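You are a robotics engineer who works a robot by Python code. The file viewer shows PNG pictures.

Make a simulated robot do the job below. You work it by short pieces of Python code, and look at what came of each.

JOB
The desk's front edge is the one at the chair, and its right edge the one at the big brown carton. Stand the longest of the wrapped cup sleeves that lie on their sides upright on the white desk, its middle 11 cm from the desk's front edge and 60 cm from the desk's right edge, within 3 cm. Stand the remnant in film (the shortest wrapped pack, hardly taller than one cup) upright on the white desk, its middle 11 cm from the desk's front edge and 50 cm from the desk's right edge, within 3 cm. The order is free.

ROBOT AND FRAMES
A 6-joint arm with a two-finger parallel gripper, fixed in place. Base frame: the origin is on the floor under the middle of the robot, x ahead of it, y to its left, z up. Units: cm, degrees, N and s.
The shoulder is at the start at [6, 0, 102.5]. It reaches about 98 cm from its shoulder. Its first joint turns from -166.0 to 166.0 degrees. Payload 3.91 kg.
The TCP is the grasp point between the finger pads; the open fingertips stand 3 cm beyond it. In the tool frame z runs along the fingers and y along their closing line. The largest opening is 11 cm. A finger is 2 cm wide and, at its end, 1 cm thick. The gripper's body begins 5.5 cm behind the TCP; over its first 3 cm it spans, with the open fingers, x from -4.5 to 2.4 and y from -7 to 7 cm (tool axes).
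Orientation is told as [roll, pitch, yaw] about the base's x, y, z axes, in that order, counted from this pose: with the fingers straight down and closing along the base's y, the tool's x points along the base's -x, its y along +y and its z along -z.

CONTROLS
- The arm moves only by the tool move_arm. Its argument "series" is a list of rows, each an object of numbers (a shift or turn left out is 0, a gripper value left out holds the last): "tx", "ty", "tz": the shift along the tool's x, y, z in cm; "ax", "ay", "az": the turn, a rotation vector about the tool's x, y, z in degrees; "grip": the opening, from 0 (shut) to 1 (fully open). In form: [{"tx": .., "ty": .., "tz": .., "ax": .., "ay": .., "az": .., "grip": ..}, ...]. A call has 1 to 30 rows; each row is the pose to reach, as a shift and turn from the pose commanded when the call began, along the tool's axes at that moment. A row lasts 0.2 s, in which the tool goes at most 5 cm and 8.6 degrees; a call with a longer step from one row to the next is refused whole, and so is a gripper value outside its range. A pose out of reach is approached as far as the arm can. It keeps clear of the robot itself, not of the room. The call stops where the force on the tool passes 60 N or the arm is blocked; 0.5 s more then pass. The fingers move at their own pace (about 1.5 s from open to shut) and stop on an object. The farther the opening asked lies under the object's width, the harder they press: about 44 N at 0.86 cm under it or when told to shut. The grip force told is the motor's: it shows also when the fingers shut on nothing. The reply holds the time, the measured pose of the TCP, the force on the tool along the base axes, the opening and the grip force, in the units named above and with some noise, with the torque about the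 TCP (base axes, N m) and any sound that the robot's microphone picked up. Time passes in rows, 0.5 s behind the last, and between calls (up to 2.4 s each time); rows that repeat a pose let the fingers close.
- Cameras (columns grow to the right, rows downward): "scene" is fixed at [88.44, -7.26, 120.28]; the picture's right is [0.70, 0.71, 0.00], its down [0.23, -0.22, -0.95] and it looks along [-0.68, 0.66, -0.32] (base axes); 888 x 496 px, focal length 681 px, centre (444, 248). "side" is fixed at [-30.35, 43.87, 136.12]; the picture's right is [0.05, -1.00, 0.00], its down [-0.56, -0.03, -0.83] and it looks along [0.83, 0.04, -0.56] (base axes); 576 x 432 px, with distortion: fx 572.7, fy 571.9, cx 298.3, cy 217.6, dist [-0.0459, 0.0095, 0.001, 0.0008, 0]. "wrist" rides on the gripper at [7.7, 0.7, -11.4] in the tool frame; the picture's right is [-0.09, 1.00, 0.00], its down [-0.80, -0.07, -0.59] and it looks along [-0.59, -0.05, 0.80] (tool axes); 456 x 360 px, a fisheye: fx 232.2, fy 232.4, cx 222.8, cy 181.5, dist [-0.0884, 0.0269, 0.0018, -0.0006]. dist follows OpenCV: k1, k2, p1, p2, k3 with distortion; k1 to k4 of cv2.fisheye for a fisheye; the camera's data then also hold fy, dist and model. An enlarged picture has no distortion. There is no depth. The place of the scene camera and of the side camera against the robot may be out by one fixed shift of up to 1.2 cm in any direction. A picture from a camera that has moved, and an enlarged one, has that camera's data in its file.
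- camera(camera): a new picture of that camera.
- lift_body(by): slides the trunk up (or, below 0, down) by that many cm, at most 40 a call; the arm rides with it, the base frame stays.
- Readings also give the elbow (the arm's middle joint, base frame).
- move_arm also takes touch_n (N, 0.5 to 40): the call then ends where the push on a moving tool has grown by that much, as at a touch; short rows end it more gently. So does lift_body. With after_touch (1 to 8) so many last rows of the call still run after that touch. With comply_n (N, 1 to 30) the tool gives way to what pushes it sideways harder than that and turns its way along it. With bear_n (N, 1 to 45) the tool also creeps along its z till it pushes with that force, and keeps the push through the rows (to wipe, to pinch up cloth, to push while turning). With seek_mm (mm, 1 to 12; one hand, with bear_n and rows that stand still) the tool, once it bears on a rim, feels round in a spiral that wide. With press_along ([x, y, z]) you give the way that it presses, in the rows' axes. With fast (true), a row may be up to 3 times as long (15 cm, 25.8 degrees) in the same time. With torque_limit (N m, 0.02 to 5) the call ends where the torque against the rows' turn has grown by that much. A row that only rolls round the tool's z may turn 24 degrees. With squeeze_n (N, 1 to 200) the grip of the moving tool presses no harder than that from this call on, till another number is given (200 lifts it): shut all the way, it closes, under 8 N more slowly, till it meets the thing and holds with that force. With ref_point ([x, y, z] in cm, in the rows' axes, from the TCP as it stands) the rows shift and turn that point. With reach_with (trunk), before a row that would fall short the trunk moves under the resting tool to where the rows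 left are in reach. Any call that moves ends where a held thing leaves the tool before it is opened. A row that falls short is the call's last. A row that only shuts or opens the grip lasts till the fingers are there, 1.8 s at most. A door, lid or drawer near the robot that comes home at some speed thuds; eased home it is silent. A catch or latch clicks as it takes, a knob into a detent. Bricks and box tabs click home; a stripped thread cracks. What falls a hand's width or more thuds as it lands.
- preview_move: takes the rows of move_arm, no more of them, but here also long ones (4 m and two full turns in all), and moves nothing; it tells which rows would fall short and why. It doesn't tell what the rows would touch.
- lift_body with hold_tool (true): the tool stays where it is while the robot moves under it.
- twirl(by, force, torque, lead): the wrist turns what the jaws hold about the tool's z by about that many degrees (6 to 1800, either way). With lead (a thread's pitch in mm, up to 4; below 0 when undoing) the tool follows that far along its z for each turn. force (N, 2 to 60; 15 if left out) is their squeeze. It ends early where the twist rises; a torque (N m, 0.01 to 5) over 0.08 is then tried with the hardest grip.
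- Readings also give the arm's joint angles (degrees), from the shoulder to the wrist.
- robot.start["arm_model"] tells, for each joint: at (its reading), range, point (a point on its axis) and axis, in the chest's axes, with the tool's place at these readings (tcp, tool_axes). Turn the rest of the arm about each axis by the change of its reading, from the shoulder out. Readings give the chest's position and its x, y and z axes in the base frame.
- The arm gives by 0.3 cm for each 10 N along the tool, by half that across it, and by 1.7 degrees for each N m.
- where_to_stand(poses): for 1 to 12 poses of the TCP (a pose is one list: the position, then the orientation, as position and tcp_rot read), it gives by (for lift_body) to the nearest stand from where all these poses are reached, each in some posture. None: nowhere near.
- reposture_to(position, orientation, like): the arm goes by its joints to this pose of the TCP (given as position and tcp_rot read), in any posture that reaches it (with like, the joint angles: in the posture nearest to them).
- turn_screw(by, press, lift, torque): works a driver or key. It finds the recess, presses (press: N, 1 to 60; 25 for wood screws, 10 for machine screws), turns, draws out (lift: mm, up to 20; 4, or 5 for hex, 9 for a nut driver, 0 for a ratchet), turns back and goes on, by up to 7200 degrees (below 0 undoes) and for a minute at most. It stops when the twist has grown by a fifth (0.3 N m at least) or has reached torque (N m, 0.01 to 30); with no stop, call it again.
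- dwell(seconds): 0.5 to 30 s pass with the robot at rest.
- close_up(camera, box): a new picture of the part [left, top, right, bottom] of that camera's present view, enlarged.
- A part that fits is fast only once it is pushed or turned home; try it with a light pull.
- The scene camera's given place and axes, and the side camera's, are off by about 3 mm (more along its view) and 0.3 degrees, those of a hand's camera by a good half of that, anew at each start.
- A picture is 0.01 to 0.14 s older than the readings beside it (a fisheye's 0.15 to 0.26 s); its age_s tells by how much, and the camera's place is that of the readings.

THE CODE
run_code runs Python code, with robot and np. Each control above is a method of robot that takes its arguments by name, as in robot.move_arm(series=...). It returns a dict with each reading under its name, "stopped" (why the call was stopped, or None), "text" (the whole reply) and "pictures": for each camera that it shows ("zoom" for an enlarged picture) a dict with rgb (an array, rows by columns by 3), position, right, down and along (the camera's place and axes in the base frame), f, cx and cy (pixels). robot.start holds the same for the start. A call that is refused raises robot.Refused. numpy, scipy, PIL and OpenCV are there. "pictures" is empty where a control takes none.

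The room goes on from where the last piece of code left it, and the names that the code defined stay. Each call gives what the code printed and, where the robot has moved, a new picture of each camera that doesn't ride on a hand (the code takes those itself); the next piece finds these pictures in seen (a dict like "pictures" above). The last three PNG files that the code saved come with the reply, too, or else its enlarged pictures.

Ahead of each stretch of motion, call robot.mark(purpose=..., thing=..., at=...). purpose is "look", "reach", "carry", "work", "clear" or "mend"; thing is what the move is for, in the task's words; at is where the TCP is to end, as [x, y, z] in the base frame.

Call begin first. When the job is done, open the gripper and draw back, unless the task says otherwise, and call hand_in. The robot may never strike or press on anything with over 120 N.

Request:
begin()

```text
The code runs in /workdir/runs/start0.
time_s: 0.0
position: [41.11, 20.98, 106.54]
tcp_rot: [0.1, 0.0, 0.0]
force: [-0.2, -0.1, 0.2]
torque: [0.0, -0.05, 0.0]
finger_gap: 11.0
grip_force: 0.2
joint angles: [-30.9, 4.5, 0.0, 115.0, 0.0, 60.5, 30.9]
elbow: [11.99, 3.62, 142.05]
trunk travel left (down, up): [-45.0, 16.0]
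chest position: [0.04, 0.01, 102.56]
chest axes: [[1.0, 0.0, -0.0001], [0.0, 1.0, 0.0], [0.0001, 0.0, 1.0]]
at 0 s; pictures: scene, side
```

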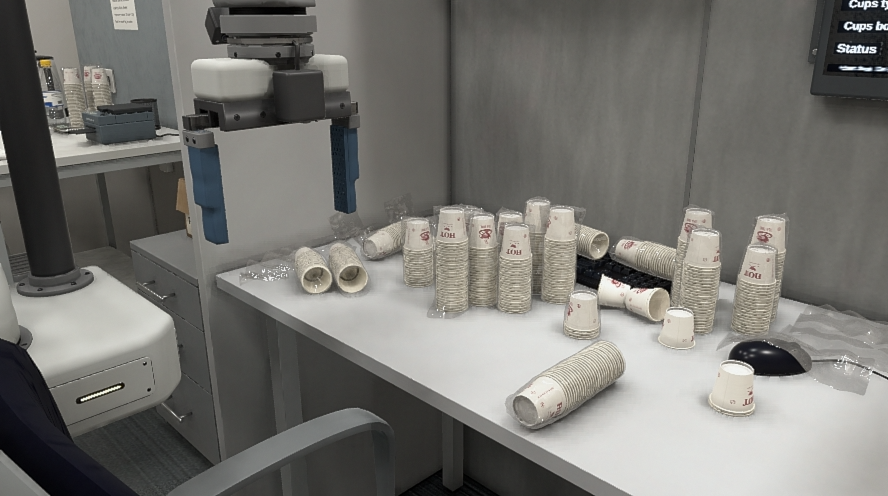

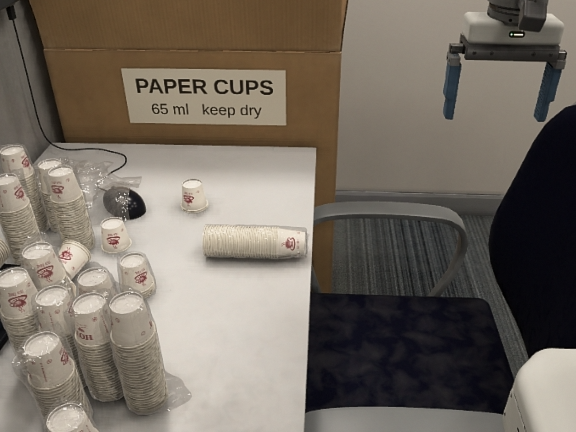

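```python
import numpy as np, json
from PIL import Image
s=robot.start
for k,v in s.items():
    if k!='pictures': print(k,v)
for k,p in s['pictures'].items():
    print(k,{a:(b if a!='rgb' else b.shape) for a,b in p.items()})
r=robot.camera(camera='wrist')
p=r['pictures']['wrist']
print({a:(b if a!='rgb' else b.shape) for a,b in p.items()})
Image.fromarray(p['rgb']).resize((912,720),Image.LANCZOS).save('w.png')
r=robot.close_up(camera='scene',box=[220,170,620,350]); z=r['pictures']['zoom']; Image.fromarray(z['rgb']).save('z1.png'); print({a:(b if a!='rgb' else b.shape) for a,b in z.items()})
r=robot.close_up(camera='scene',box=[490,180,888,440]); z=r['pictures']['zoom']; Image.fromarray(z['rgb']).save('z2.png')
```

```text
stopped None
text time_s: 0.0
position: [41.11, 20.98, 106.54]
tcp_rot: [0.1, 0.0, 0.0]
force: [-0.2, -0.1, 0.2]
torque: [0.0, -0.05, 0.0]
finger_gap: 11.0
grip_force: 0.2
joint angles: [-30.9, 4.5, 0.0, 115.0, 0.0, 60.5, 30.9]
elbow: [11.99, 3.62, 142.05]
trunk travel left (down, up): [-45.0, 16.0]
chest position: [0.04, 0.01, 102.56]
chest axes: [[1.0, 0.0, -0.0001], [0.0, 1.0, 0.0], [0.0001, 0.0, 1.0]]
time_s 0.0
position [41.11, 20.98, 106.54]
tcp_rot [0.1, 0.0, 0.0]
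force [-0.2, -0.1, 0.2]
torque [0.0, -0.05, 0.0]
finger_gap 11.0
grip_force 0.2
joint angles [-30.9, 4.5, 0.0, 115.0, 0.0, 60.5, 30.9]
elbow [11.99, 3.62, 142.05]
trunk travel left (down, up) [-45.0, 16.0]
chest position [0.04, 0.01, 102.56]
chest axes [[1.0, 0.0, -0.0001], [0.0, 1.0, 0.0], [0.0001, 0.0, 1.0]]
arm_model {'at': [-30.9, 4.49, 0.0, 115.03, 0.0, 60.47, 30.9], 'range': [[-164.0, 164.0], [-84.0, 118.0], [0.0, 0.0], [2.0, 147.0], [-164.0, 164.0], [-115.0, 115.0], [-172.0, 172.0]], 'point': [[5.99, 0.0, -15.98], [5.99, 0.0, 0.02], [6.8, 0.48, 11.98], [11.91, 3.54, 39.6], [22.35, 9.79, 37.05], [41.14, 21.03, 24.65], [41.14, 21.03, 17.65]], 'axis': [[0.0001, 0.0, -1.0], [-0.5136, 0.858, 0.0], [0.0, 0.0, 0.0], [-0.5136, 0.858, 0.0], [0.7466, 0.4469, -0.4928], [-0.5136, 0.858, 0.0], [0.0001, 0.0, -1.0]], 'slides': [False, False, False, False, False, False, False], 'tcp': [41.14, 21.03, 4.15], 'tool_axes': [[-1.0, 0.0, -0.0001], [0.0, 1.0, 0.0], [0.0001, 0.0, -1.0]]}
scene {'position': array([ 88.44,  -7.26, 120.28]), 'right': array([0.7004, 0.7137, 0.    ]), 'down': array([ 0.2257, -0.2215, -0.9487]), 'along': array([-0.6771,  0.6645, -0.3162]), 'f': 681.4, 'cx': 444.0, 'cy': 248.0, 'age_s': 0.038, 'rgb': (496, 888, 3)}
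wrist {'position': array([ 33.5 ,  21.67, 118.  ]), 'right': array([ 0.0869,  0.9962, -0.0017]), 'down': array([ 0.8009, -0.0689,  0.5949]), 'along': array([ 0.5925, -0.0531, -0.8038]), 'f': 232.2, 'cx': 222.8, 'cy': 181.5, 'fy': 232.4, 'dist': array([-0.0884,  0.0269,  0.0018, -0.0006]), 'model': 'fisheye', 'age_s': 0.238, 'rgb': (360, 456, 3)}
side {'position': array([-30.35,  43.87, 136.12]), 'right': array([ 0.0482, -0.9988,  0.    ]), 'down': array([-0.562 , -0.0271, -0.8267]), 'along': array([ 0.8257,  0.0398, -0.5627]), 'f': 572.7, 'cx': 298.3, 'cy': 217.6, 'fy': 571.9, 'dist': array([-0.0459,  0.0095,  0.001 ,  0.0008,  0.    ]), 'model': 'radial', 'age_s': 0.056, 'rgb': (432, 576, 3)}
{'position': array([ 33.5 ,  21.67, 118.  ]), 'right': array([ 0.0869,  0.9962, -0.0017]), 'down': array([ 0.8009, -0.0689,  0.5949]), 'along': array([ 0.5925, -0.0531, -0.8038]), 'f': 232.2, 'cx': 222.8, 'cy': 181.5, 'fy': 232.4, 'dist': array([-0.0884,  0.0269,  0.0018, -0.0006]), 'model': 'fisheye', 'age_s': 0.238, 'rgb': (360, 456, 3)}
{'position': array([ 88.44,  -7.26, 120.28]), 'right': array([0.7004, 0.7137, 0.    ]), 'down': array([ 0.2257, -0.2215, -0.9487]), 'along': array([-0.6771,  0.6645, -0.3162]), 'f': 1512.7, 'cx': 497.3, 'cy': 221.4, 'age_s': 0.038, 'rgb': (496, 888, 3)}
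at 0 s; pictures: w.png, z1.png, z2.png
```

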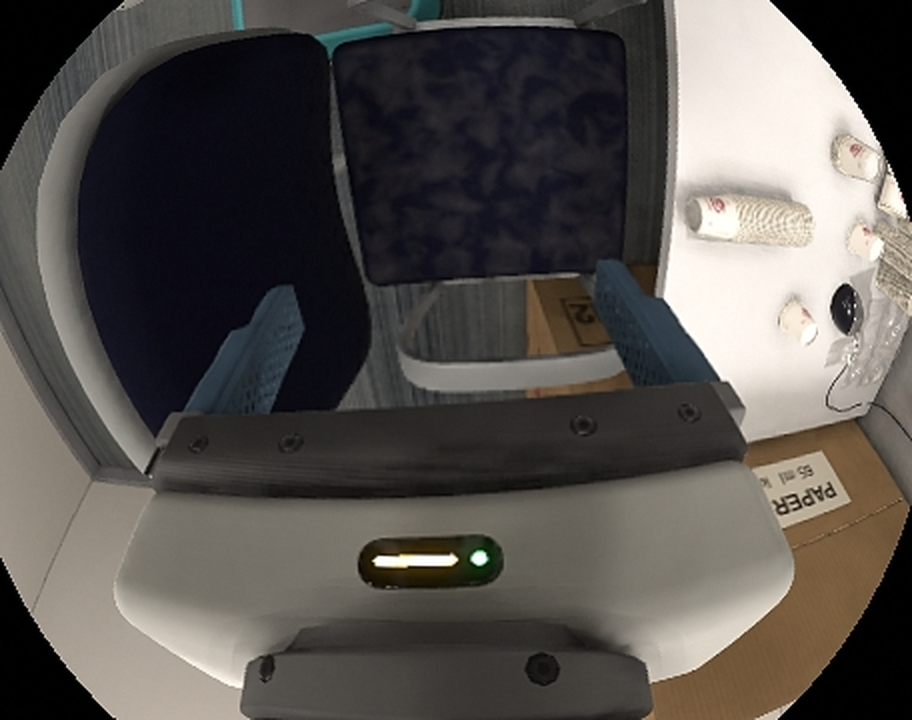

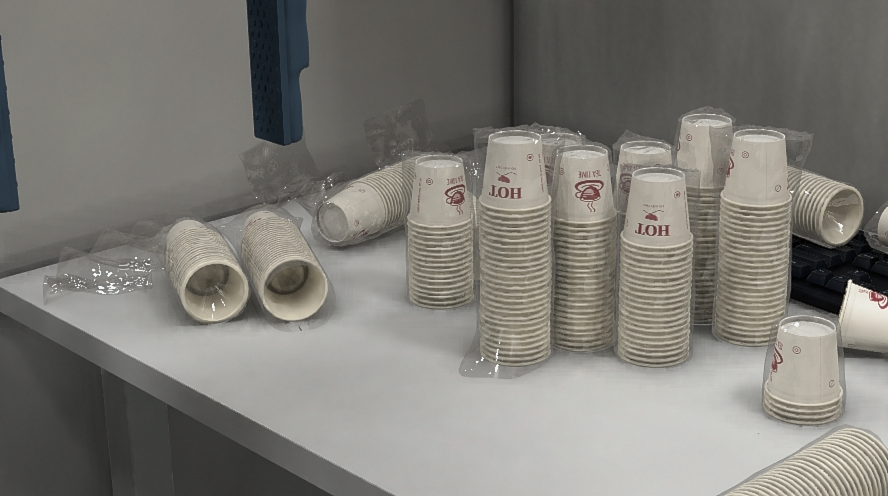

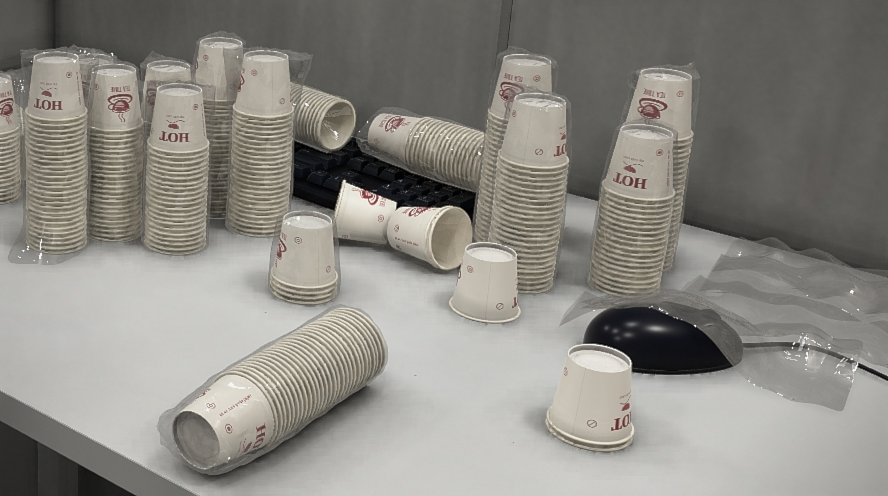

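```python
import cv2
def zoom(cam,box,name=None):
    r=robot.close_up(camera=cam,box=box); z=r['pictures']['zoom']
    if name: Image.fromarray(z['rgb']).save(name)
    return z
Z={}
Z['a']=zoom('scene',[230,190,430,310],'z1.png')
Z['b']=zoom('scene',[550,200,730,340],'z2.png')
Z['c']=zoom('side',[0,130,200,432],'z3.png')
for k in Z: print(k,{a:(b if a!='rgb' else b.shape) for a,b in Z[k].items()})
```

```text
a {'position': array([ 88.44,  -7.26, 120.28]), 'right': array([0.7004, 0.7137, 0.    ]), 'down': array([ 0.2257, -0.2215, -0.9487]), 'along': array([-0.6771,  0.6645, -0.3162]), 'f': 2816.3, 'cx': 915.2, 'cy': 239.7, 'age_s': 0.038, 'rgb': (496, 888, 3)}
b {'position': array([ 88.44,  -7.26, 120.28]), 'right': array([0.7004, 0.7137, 0.    ]), 'down': array([ 0.2257, -0.2215, -0.9487]), 'along': array([-0.6771,  0.6645, -0.3162]), 'f': 2414.0, 'cx': -250.4, 'cy': 170.1, 'age_s': 0.038, 'rgb': (496, 888, 3)}
c {'position': array([-30.35,  43.87, 136.12]), 'right': array([ 0.0482, -0.9988,  0.    ]), 'down': array([-0.562 , -0.0271, -0.8267]), 'along': array([ 0.8257,  0.0398, -0.5627]), 'f': 810.5, 'cx': 433.3, 'cy': 126.1, 'age_s': 0.056, 'rgb': (435, 576, 3)}
at 0 s; pictures: z1.png, z2.png, z3.png
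```

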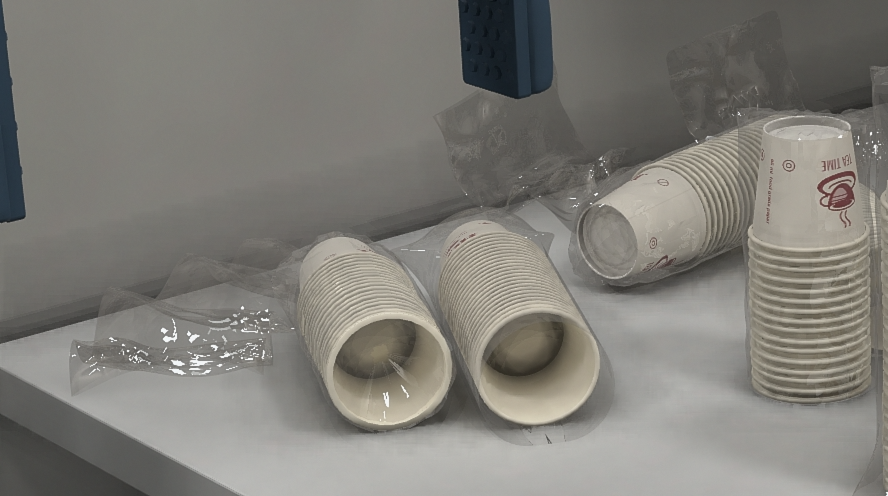

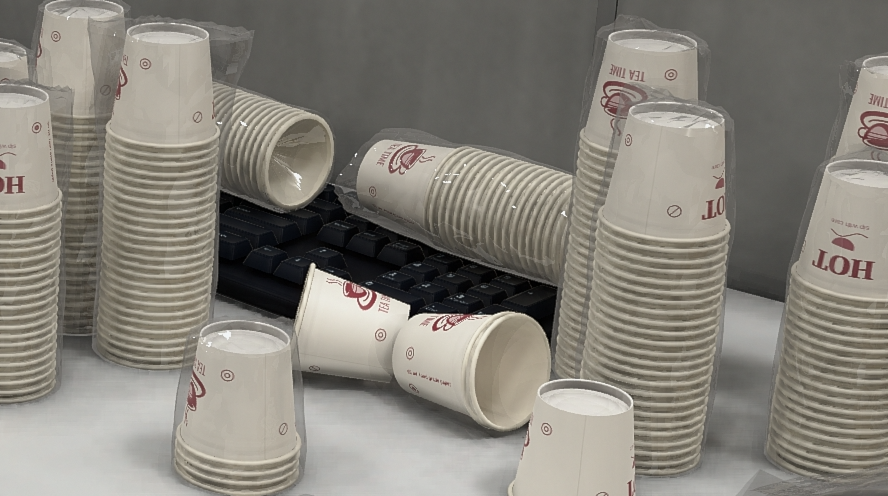

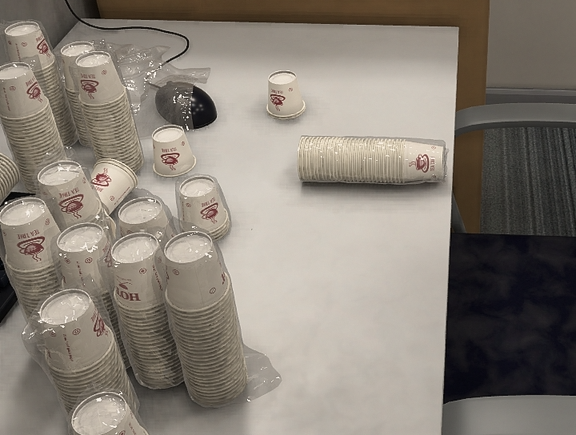

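```python
def ray(p,u,v):
    m=p.get('model'); f=p['f']; fy=p.get('fy',f)
    K=np.array([[f,0,p['cx']],[0,fy,p['cy']],[0,0,1.]])
    pt=np.array([[[u,v]]],float)
    if m=='fisheye': x,y=cv2.fisheye.undistortPoints(pt,K,np.array(p['dist'],float)).ravel()
    elif m=='radial': x,y=cv2.undistortPoints(pt,K,np.array(p['dist'],float)).ravel()
    else: x,y=(u-p['cx'])/f,(v-p['cy'])/fy
    d=x*np.array(p['right'])+y*np.array(p['down'])+np.array(p['along'])
    return np.array(p['position'],float),d/np.linalg.norm(d)
def proj(p,X):
    X=np.atleast_2d(np.array(X,float))-p['position']
    C=np.stack([X@p['right'],X@p['down'],X@p['along']],1)
    m=p.get('model'); f=p['f']; fy=p.get('fy',f)
    K=np.array([[f,0,p['cx']],[0,fy,p['cy']],[0,0,1.]])
    if m=='fisheye': uv=cv2.fisheye.projectPoints(C[None],np.zeros(3),np.zeros(3),K,np.array(p['dist'],float))[0].reshape(-1,2)
    elif m=='radial': uv=cv2.projectPoints(C,np.zeros(3),np.zeros(3),K,np.array(p['dist'],float))[0].reshape(-1,2)
    else: uv=np.stack([f*C[:,0]/C[:,2]+p['cx'],fy*C[:,1]/C[:,2]+p['cy']],1)
    return uv
def onz(p,u,v,z):
    o,d=ray(p,u,v); return o+d*(z-o[2])/d[2]
def tri(*obs):
    A=np.zeros((3,3));b=np.zeros(3);R=[]
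    for p,u,v in obs:
        o,d=ray(p,u,v);M=np.eye(3)-np.outer(d,d);A+=M;b+=M@o;R.append((M,o))
    X=np.linalg.solve(A,b)
    return X,[round(float(np.linalg.norm(M@(X-o))),2) for M,o in R]
np.set_printoptions(precision=2,suppress=True)
S0=robot.start['pictures']['scene'];D0=robot.start['pictures']['side'];W0=robot.start['pictures']['wrist']
Z['d']=zoom('side',[90,165,330,300],'z1.png')
Z['e']=zoom('scene',[490,320,660,440],'z2.png')
Z['f']=zoom('wrist',[320,50,456,230],'z3.png')
for k in 'def': print(k,{a:(b if a!='rgb' else b.shape) for a,b in Z[k].items()})
print(tri((S0,737,368),(D0,192,183)))
print(tri((S0,679,312),(D0,113,222)))
print(tri((S0,584,296),(D0,133,260)))
```

```text
d {'position': array([-30.35,  43.87, 136.12]), 'right': array([ 0.05, -1.  ,  0.  ]), 'down': array([-0.56, -0.03, -0.83]), 'along': array([ 0.83,  0.04, -0.56]), 'f': 1365.4, 'cx': 500.2, 'cy': 181.9, 'age_s': 0.056, 'rgb': (435, 576, 3)}
e {'position': array([ 88.44,  -7.26, 120.28]), 'right': array([0.7 , 0.71, 0.  ]), 'down': array([ 0.23, -0.22, -0.95]), 'along': array([-0.68,  0.66, -0.32]), 'f': 2816.3, 'cx': -97.5, 'cy': -297.6, 'age_s': 0.038, 'rgb': (496, 888, 3)}
f {'position': array([ 33.5 ,  21.67, 118.  ]), 'right': array([ 0.09,  1.  , -0.  ]), 'down': array([ 0.8 , -0.07,  0.59]), 'along': array([ 0.59, -0.05, -0.8 ]), 'f': 179.4, 'cx': 71.1, 'cy': 384.6, 'age_s': 0.238, 'rgb': (456, 456, 3)}
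(array([61.16, 68.33, 81.04]), [0.05, 0.05])
(array([48.08, 79.37, 80.78]), [0.04, 0.04])
(array([36.62, 72.37, 81.88]), [0.05, 0.05])
at 0 s; pictures: z1.png, z2.png, z3.png
```

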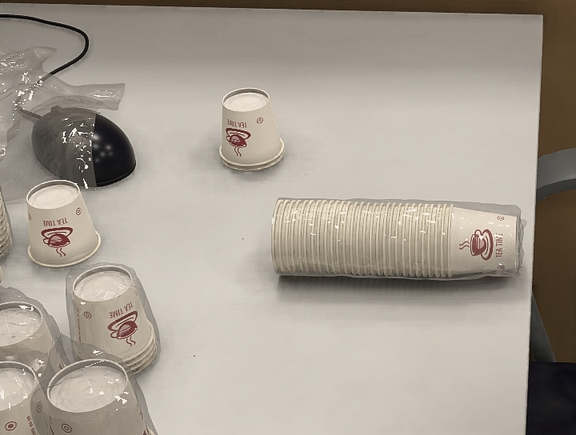

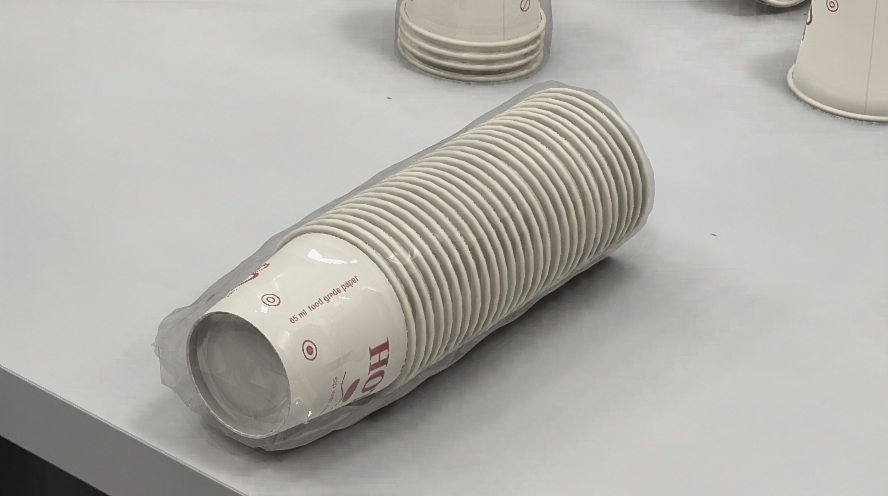

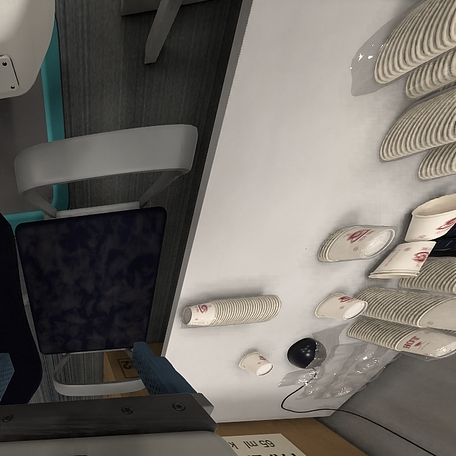

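```python
print(tri((Z['e'],389,98),(Z['d'],194,355)))
print(tri((Z['e'],713,235),(Z['d'],243,239)))
print('closed end', tri((Z['e'],238,374),(Z['d'],518,240)))
for h in (75,75.5,76):
    print(h)
    print(' side front edge',[onz(D0,u,v,h) for u,v in [(316,148),(310,290),(305,430)]])
    print(' side right edge',[onz(D0,u,v,h) for u,v in [(316,148),(200,146),(70,143)]])
    print(' scene front edge',[onz(S0,u,v,h) for u,v in [(216,276),(430,389),(630,495)]])
Z['g']=zoom('side',[230,120,350,210],'z1.png')
Z['h']=zoom('scene',[340,180,500,280],'z2.png')
Z['i']=zoom('scene',[460,180,620,280],'z3.png')
```

```text
(array([36.71, 67.36, 75.94]), [0.02, 0.02])
(array([49.69, 66.79, 75.9 ]), [0.06, 0.06])
closed end (array([46.91, 46.34, 78.55]), [0.0, 0.0])
75
 side front edge [array([88.14, 45.49, 75.  ]), array([38.84, 45.33, 75.  ]), array([12.89, 45.14, 75.  ])]
 side right edge [array([88.14, 45.49, 75.  ]), array([87.92, 72.52, 75.  ]), array([ 88.23, 103.84,  75.  ])]
 scene front edge [array([-26.57,  45.85,  75.  ]), array([31.47, 46.1 , 75.  ]), array([60.72, 46.18, 75.  ])]
75.5
 side front edge [array([87.17, 45.47, 75.5 ]), array([38.27, 45.32, 75.5 ]), array([12.54, 45.13, 75.5 ])]
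 side right edge [array([87.17, 45.47, 75.5 ]), array([86.95, 72.29, 75.5 ]), array([ 87.26, 103.35,  75.5 ])]
 scene front edge [array([-25.3 ,  45.26,  75.5 ]), array([32.1 , 45.51, 75.5 ]), array([61.03, 45.59, 75.5 ])]
76
 side front edge [array([86.21, 45.46, 76.  ]), array([37.71, 45.31, 76.  ]), array([12.19, 45.12, 76.  ])]
 side right edge [array([86.21, 45.46, 76.  ]), array([85.98, 72.05, 76.  ]), array([ 86.29, 102.86,  76.  ])]
 scene front edge [array([-24.03,  44.68,  76.  ]), array([32.73, 44.92, 76.  ]), array([61.33, 45.  , 76.  ])]
at 0 s; pictures: z1.png, z2.png, z3.png
```

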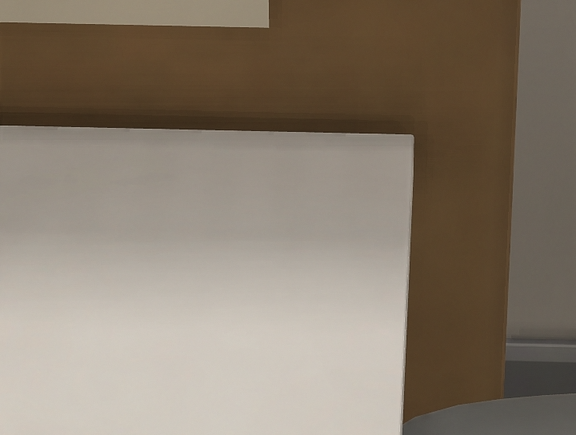

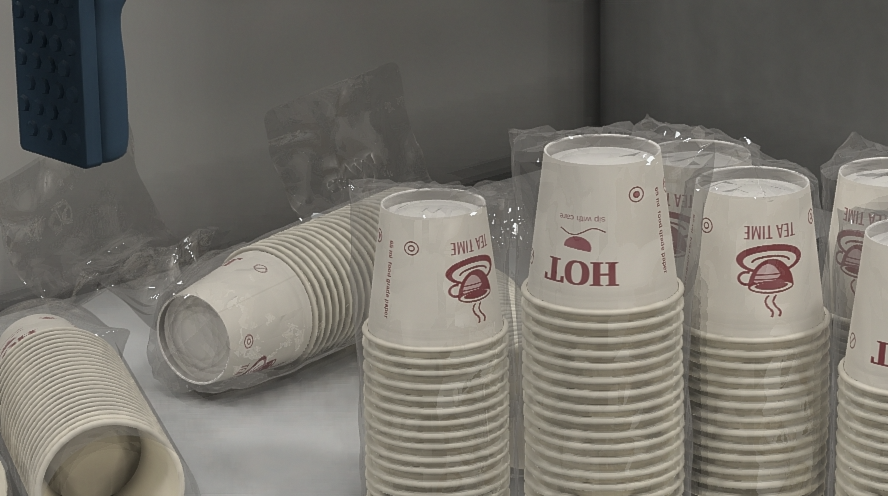

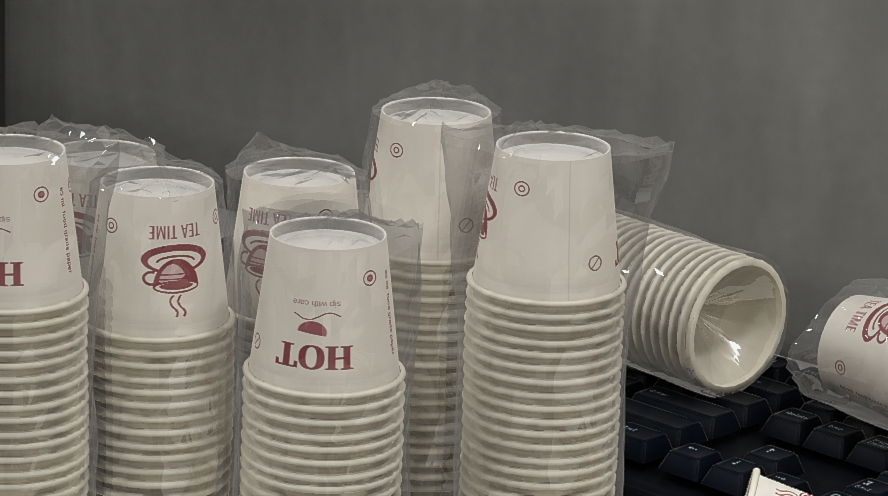

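```python
Z['j']=zoom('scene',[280,230,380,300])
Image.fromarray(Z['j']['rgb']).resize((1776,992),Image.LANCZOS).save('z1.png')
print({a:(b if a!='rgb' else b.shape) for a,b in Z['j'].items()})
Z['k']=zoom('side',[190,205,320,275])
Image.fromarray(Z['k']['rgb']).resize((1152,870),Image.LANCZOS).save('z2.png')
print({a:(b if a!='rgb' else b.shape) for a,b in Z['k'].items()})
Z['l']=zoom('side',[0,200,120,432])
Image.fromarray(Z['l']['rgb']).resize((1152,870),Image.LANCZOS).save('z3.png')
```

```text
{'position': array([ 88.44,  -7.26, 120.28]), 'right': array([0.7 , 0.71, 0.  ]), 'down': array([ 0.23, -0.22, -0.95]), 'along': array([-0.68,  0.66, -0.32]), 'f': 4828.0, 'cx': 1251.8, 'cy': 127.5, 'age_s': 0.038, 'rgb': (496, 888, 3)}
{'position': array([-30.35,  43.87, 136.12]), 'right': array([ 0.05, -1.  ,  0.  ]), 'down': array([-0.56, -0.03, -0.83]), 'along': array([ 0.83,  0.04, -0.56]), 'f': 2533.0, 'cx': 480.0, 'cy': 118.1, 'age_s': 0.056, 'rgb': (435, 576, 3)}
at 0 s; pictures: z1.png, z2.png, z3.png
```

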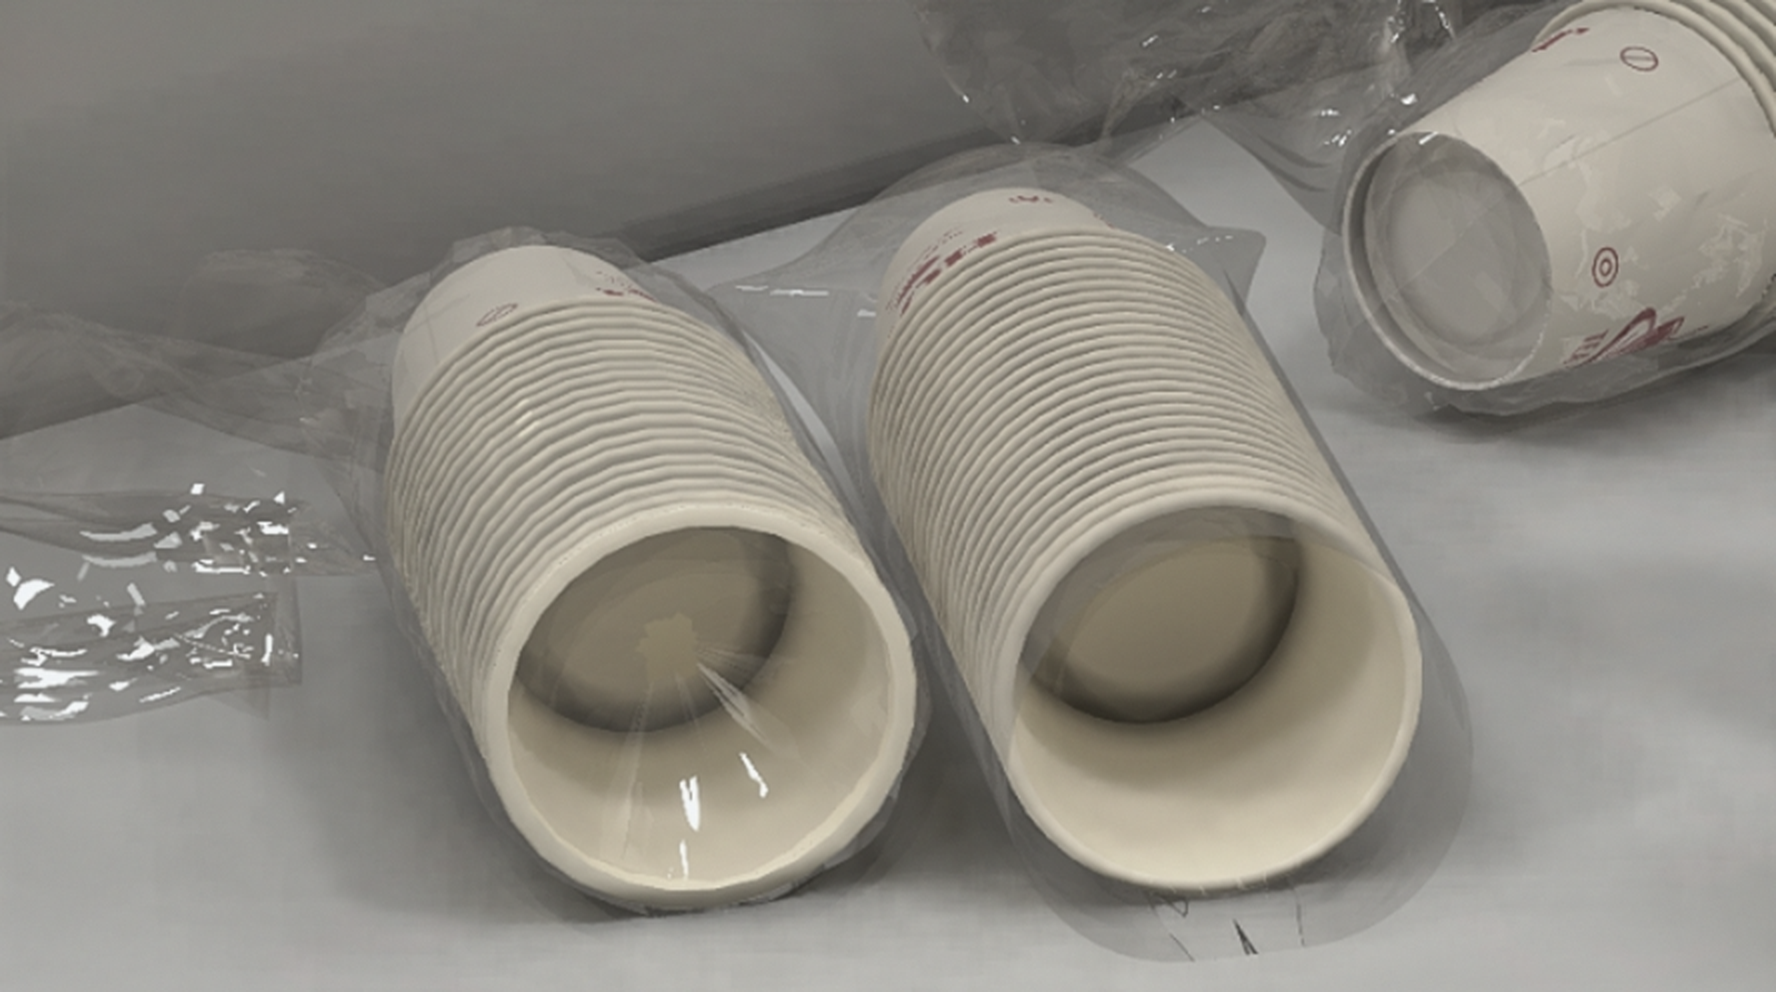

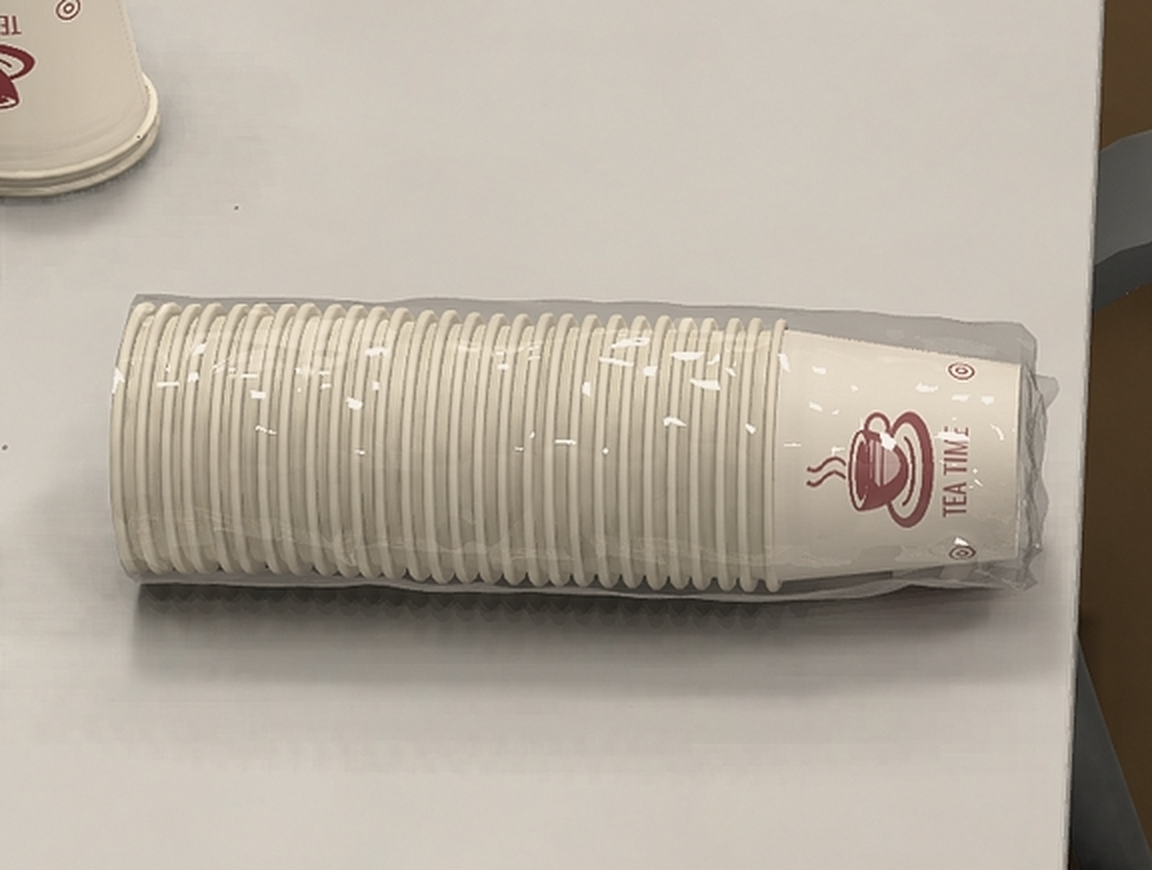

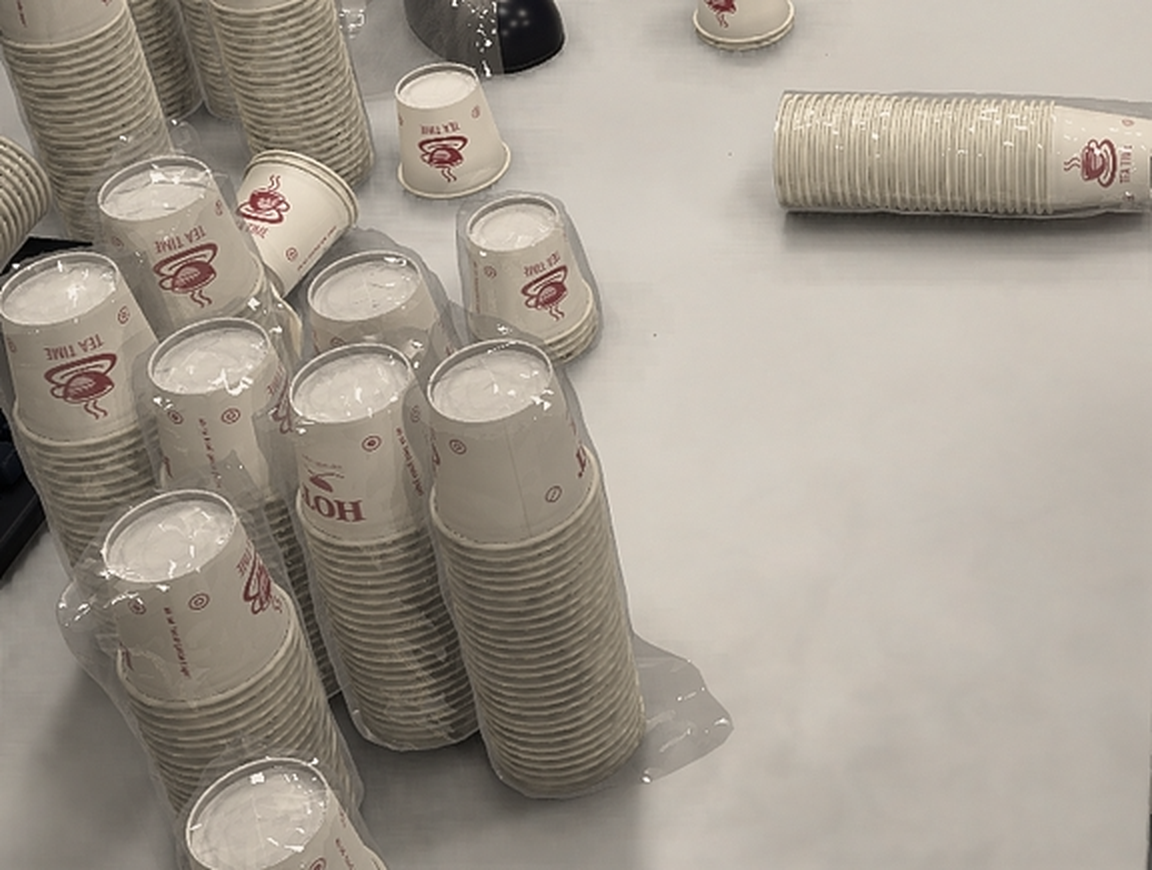

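```python
H=75.92
k=Z['k'];j=Z['j']
zc=H+2.8
print('front', onz(k,127/2,440/2,zc),onz(k,778/2,455/2,zc),onz(k,1018/2,462/2,zc))
print('front dia', onz(k,450/2,311/2,zc),onz(k,440/2,583/2,zc))
o,d1=ray(k,450/2,311/2);o,d2=ray(k,440/2,583/2); print('dia',np.arccos(d1@d2)*np.linalg.norm(onz(k,445/2,447/2,zc)-o))
# left two: open end centre; top of last rim; top of the closed end
for nm,c,t1,t2,t0 in [('L1',(700,705),(575,297),(530,246),(715,503)),('L2',(1208,688),(1068,226),(1018,187),(1225,490))]:
    a=onz(j,c[0]/2,c[1]/2,zc); a0=onz(j,t0[0]/2,t0[1]/2,H+5.5); b=onz(j,t1[0]/2,t1[1]/2,H+5.5); e=onz(j,t2[0]/2,t2[1]/2,zc+1.95)
    print(nm,a,a0,b,e,np.linalg.norm((b-a0)[:2]),np.linalg.norm((e-a0)[:2]))
h=Z['h']
print('L3',onz(h,192,340,zc),onz(h,272,255,H+5.5),onz(h,400,187,H+5.5))
Z['m']=zoom('scene',[355,195,465,275]); Image.fromarray(Z['m']['rgb']).resize((1776,992),Image.LANCZOS).save('z1.png')
Z['n']=zoom('scene',[590,215,720,300]); Image.fromarray(Z['n']['rgb']).resize((1776,992),Image.LANCZOS).save('z2.png')
Z['o']=zoom('scene',[500,195,620,275]); Image.fromarray(Z['o']['rgb']).resize((1776,992),Image.LANCZOS).save('z3.png')
```

```text
front [46.24 63.42 78.72] [46.36 51.02 78.72] [46.36 46.47 78.72]
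front dia [50.78 57.84 78.72] [42.16 56.89 78.72]
dia 5.158462076401364
L1 [-3.51 52.8  78.72] [-2.96 52.83 81.42] [-10.55  55.94  81.42] [-14.63  57.92  80.67] 8.20528488986304 12.726089106310818
L2 [ 0.28 57.48 78.72] [ 0.9  57.41 81.42] [-8.53 62.07 81.42] [-12.2   63.93  80.67] 10.515379415583457 14.632478145844559
L3 [-10.4   69.57  78.72] [-10.06  73.41  81.42] [-13.8   83.49  81.42]
at 0 s; pictures: z1.png, z2.png, z3.png
```

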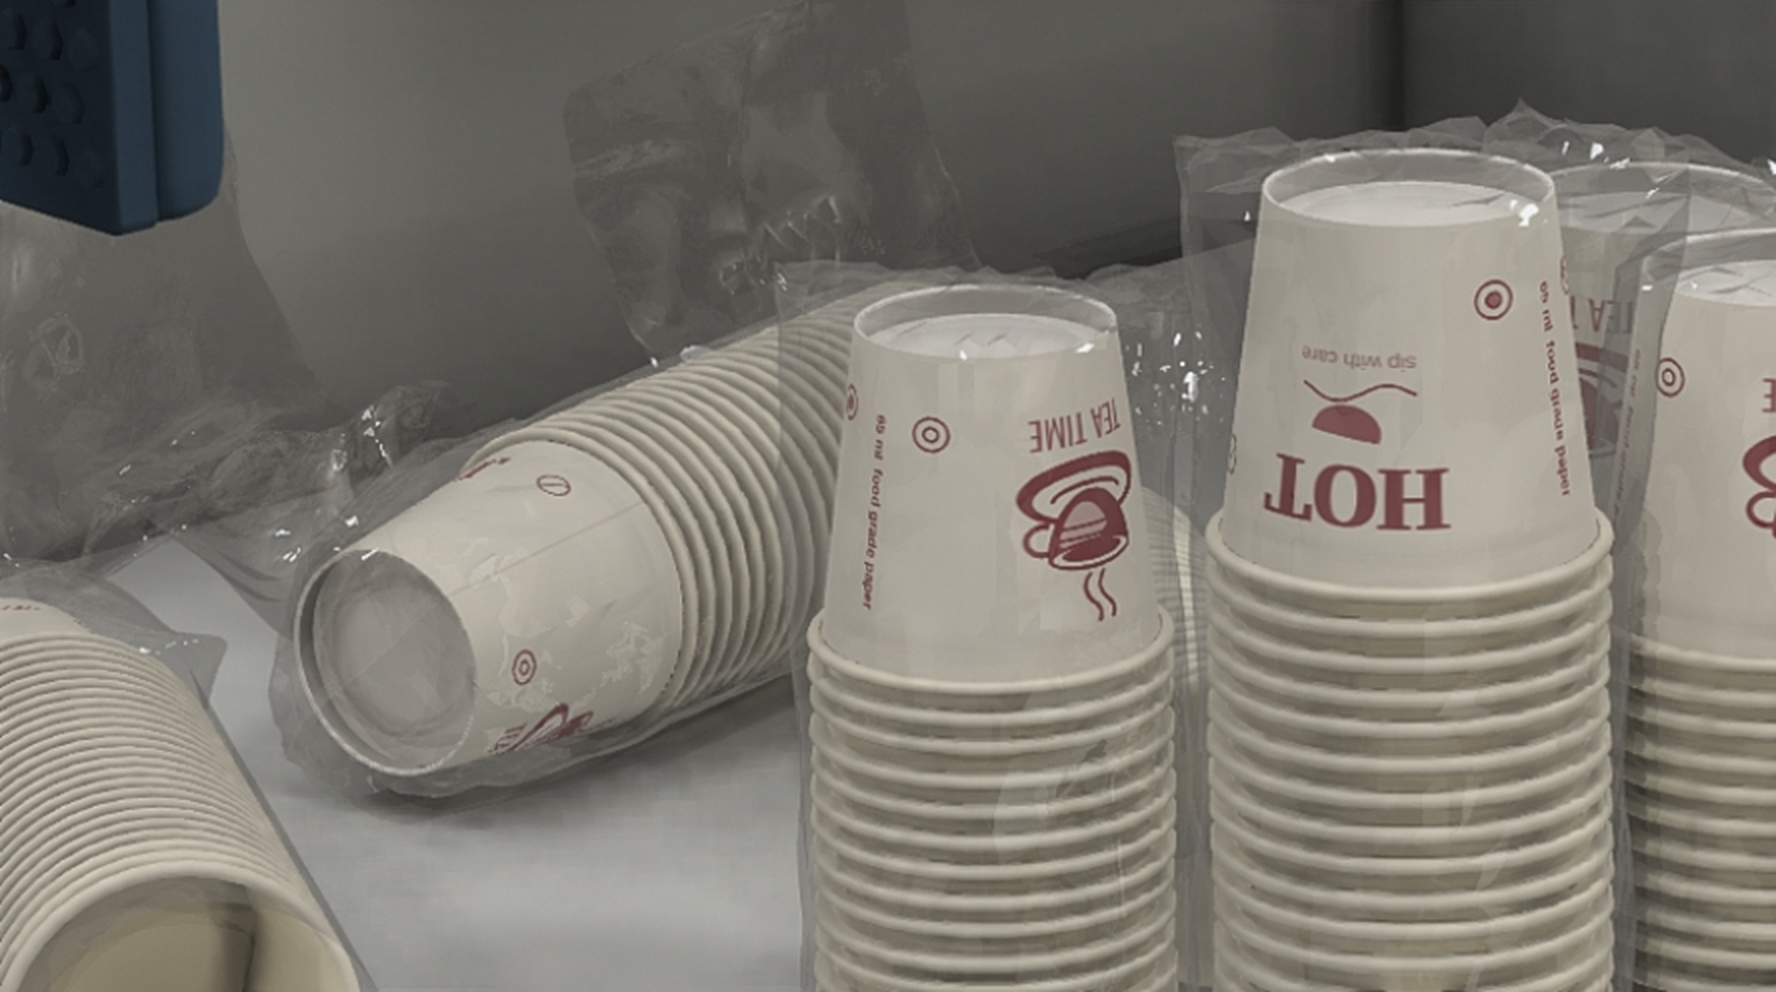

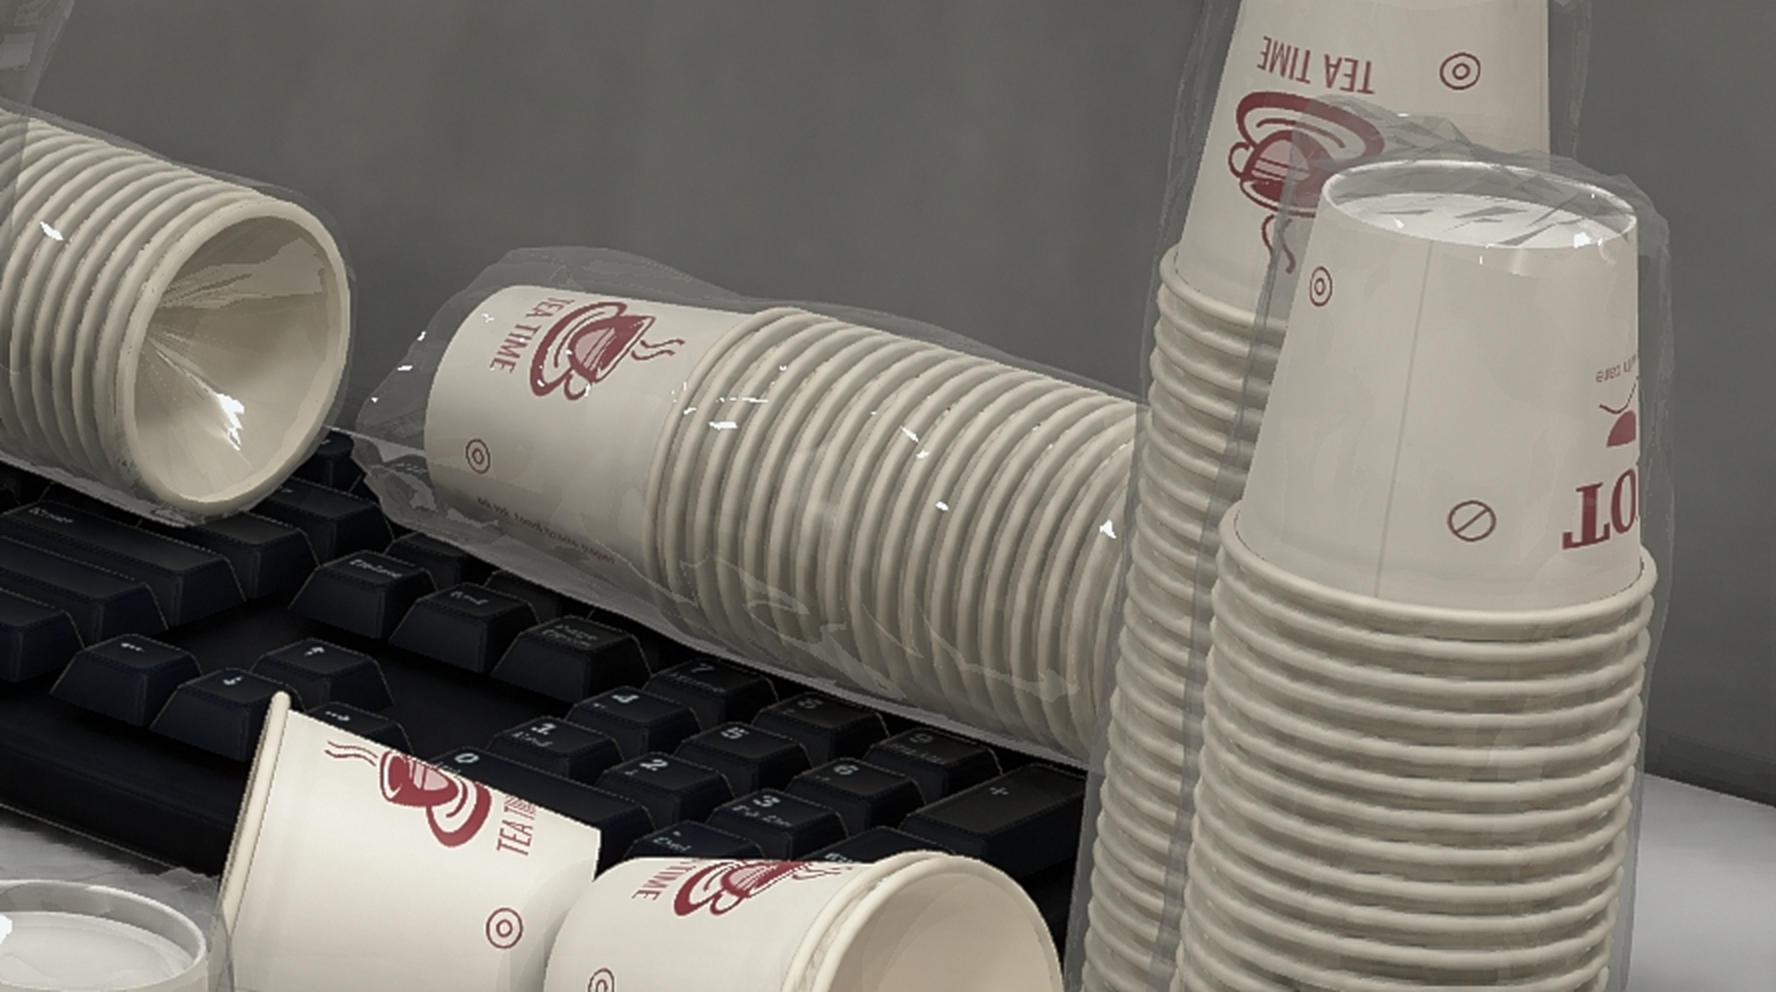

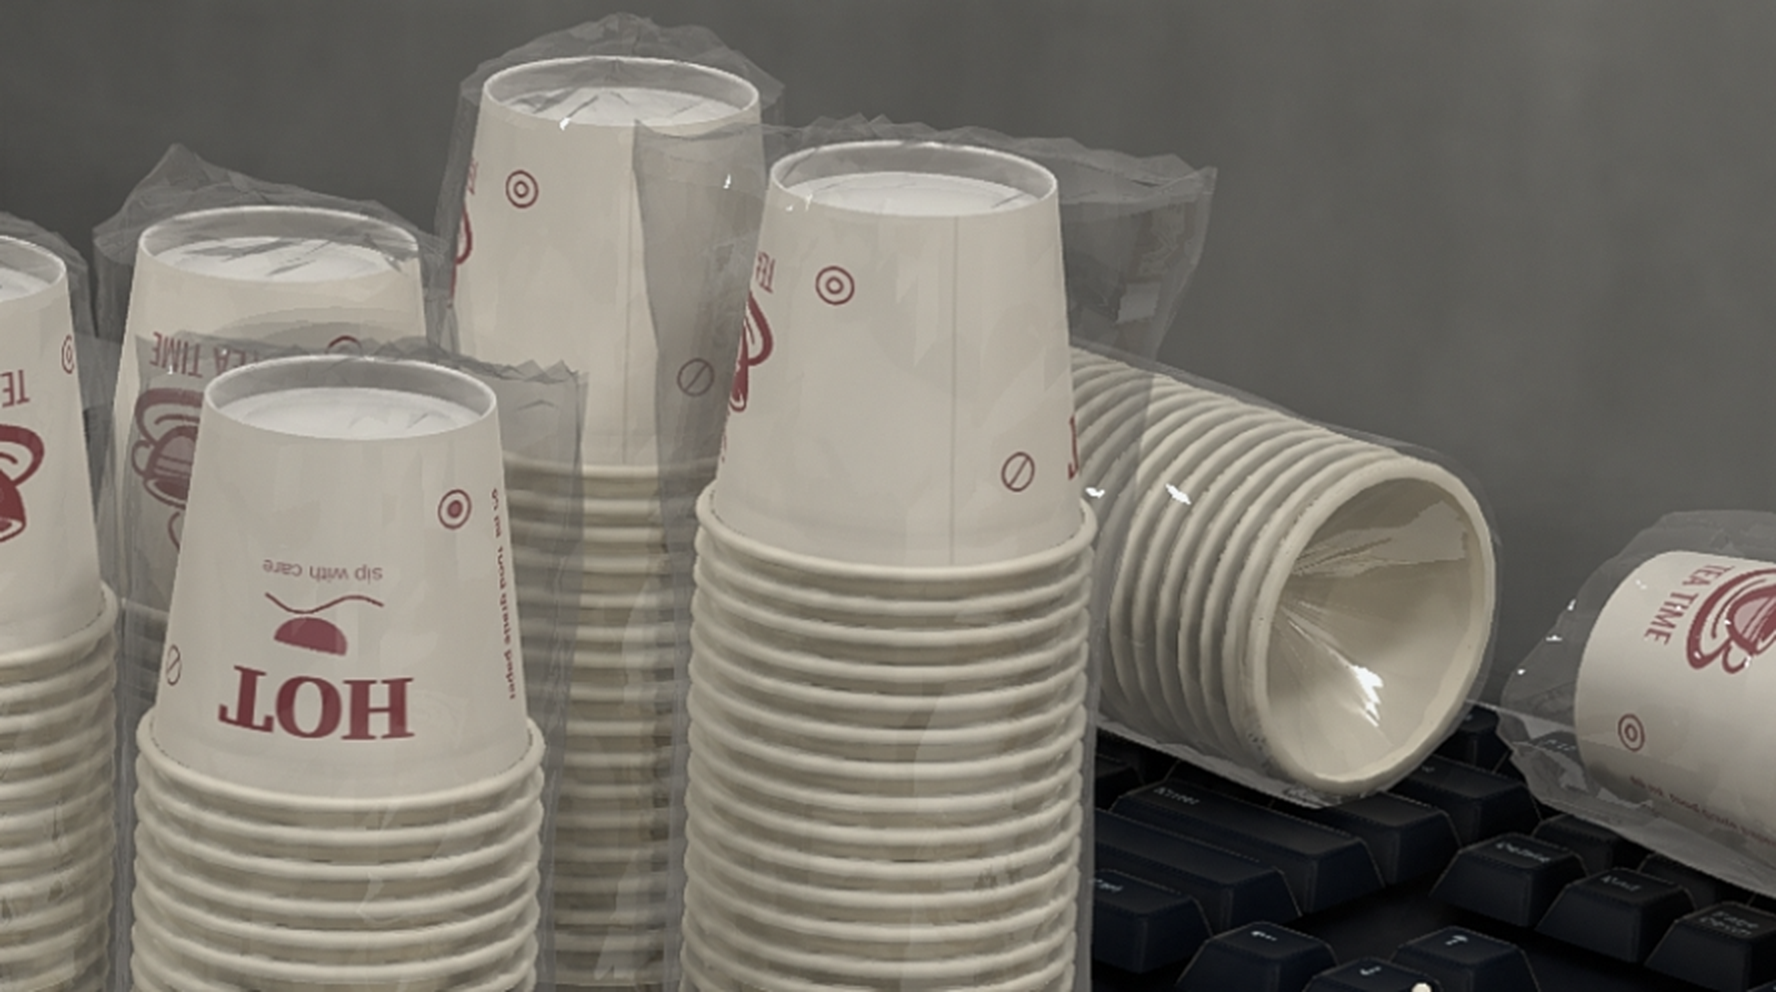

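```python
l=Z['l'];m=Z['m'];i_=Z['i']
T={}
T['A']=tri((m,985/2,321/2),(l,255/2,815/2))
T['B']=tri((m,1407/2,188/2),(l,490/2,380/2))
T['C']=tri((m,1650/2,195/2),(l,170/2,535/2))
T['D']=tri((i_,157,184),(l,352/2,383/2))
T['E']=tri((i_,299,174),(l,210/2,358/2))
T['F']=tri((i_,328,234),(l,365/2,285/2))
T['G']=tri((i_,436,112),(l,60/2,290/2))
T['H']=tri((i_,553,147),(l,155/2,188/2))
T['rem']=tri((Z['b'],244,338),(l,515/2,222/2))
T['cup1']=tri((Z['b'],586,397),(l,437/2,86/2))
T['I']=tri((Z['b'],676,116),(Z['c'],15,72))
T['J']=tri((Z['b'],652,41),(Z['c'],22,29))
T['K']=tri((S0,762,249),(Z['c'],92,59))
T['L']=tri((S0,771,218),(Z['c'],77,48))
T['lyingcup']=tri((Z['b'],500,368),(l,305/2,200/2))
for a,b in T.items(): print(a,b)
print('chair back top', tri((S0,10,345),(D0,560,110)))
Z['p']=zoom('scene',[545,280,625,345]); Image.fromarray(Z['p']['rgb']).save('z1.png')
Z['q']=zoom('side',[100,240,180,305]); Image.fromarray(Z['q']['rgb']).save('z2.png')
Z['r']=zoom('scene',[170,0,380,250]); Image.fromarray(Z['r']['rgb']).resize((1776,992),Image.LANCZOS).save('z3.png')
```

```text
A (array([ 4.15, 69.11, 87.37]), [0.01, 0.01])
B (array([16.12, 65.44, 92.32]), [0.0, 0.0])
C (array([11.96, 74.26, 89.67]), [0.07, 0.07])
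D (array([17.74, 70.66, 90.48]), [0.01, 0.01])
E (array([19.21, 75.97, 90.02]), [0.06, 0.06])
F (array([23.44, 72.43, 89.63]), [0.02, 0.02])
G (array([20.7 , 81.24, 91.43]), [0.08, 0.08])
H (array([26.13, 80.43, 91.45]), [0.05, 0.05])
rem (array([36.55, 72.37, 81.97]), [0.04, 0.04])
cup1 (array([48.08, 79.64, 80.63]), [0.11, 0.11])
I (array([44.69, 93.53, 89.71]), [0.94, 0.94])
J (array([44.63, 90.99, 94.34]), [1.71, 1.71])
K (array([53.91, 89.86, 88.32]), [1.04, 1.04])
L (array([53.45, 91.26, 91.42]), [2.31, 2.31])
lyingcup (array([41.96, 84.03, 78.65]), [0.2, 0.2])
chair back top (array([ 50.6 ,   3.58, 102.64]), [4.85, 4.85])
at 0 s; pictures: z1.png, z2.png, z3.png
```

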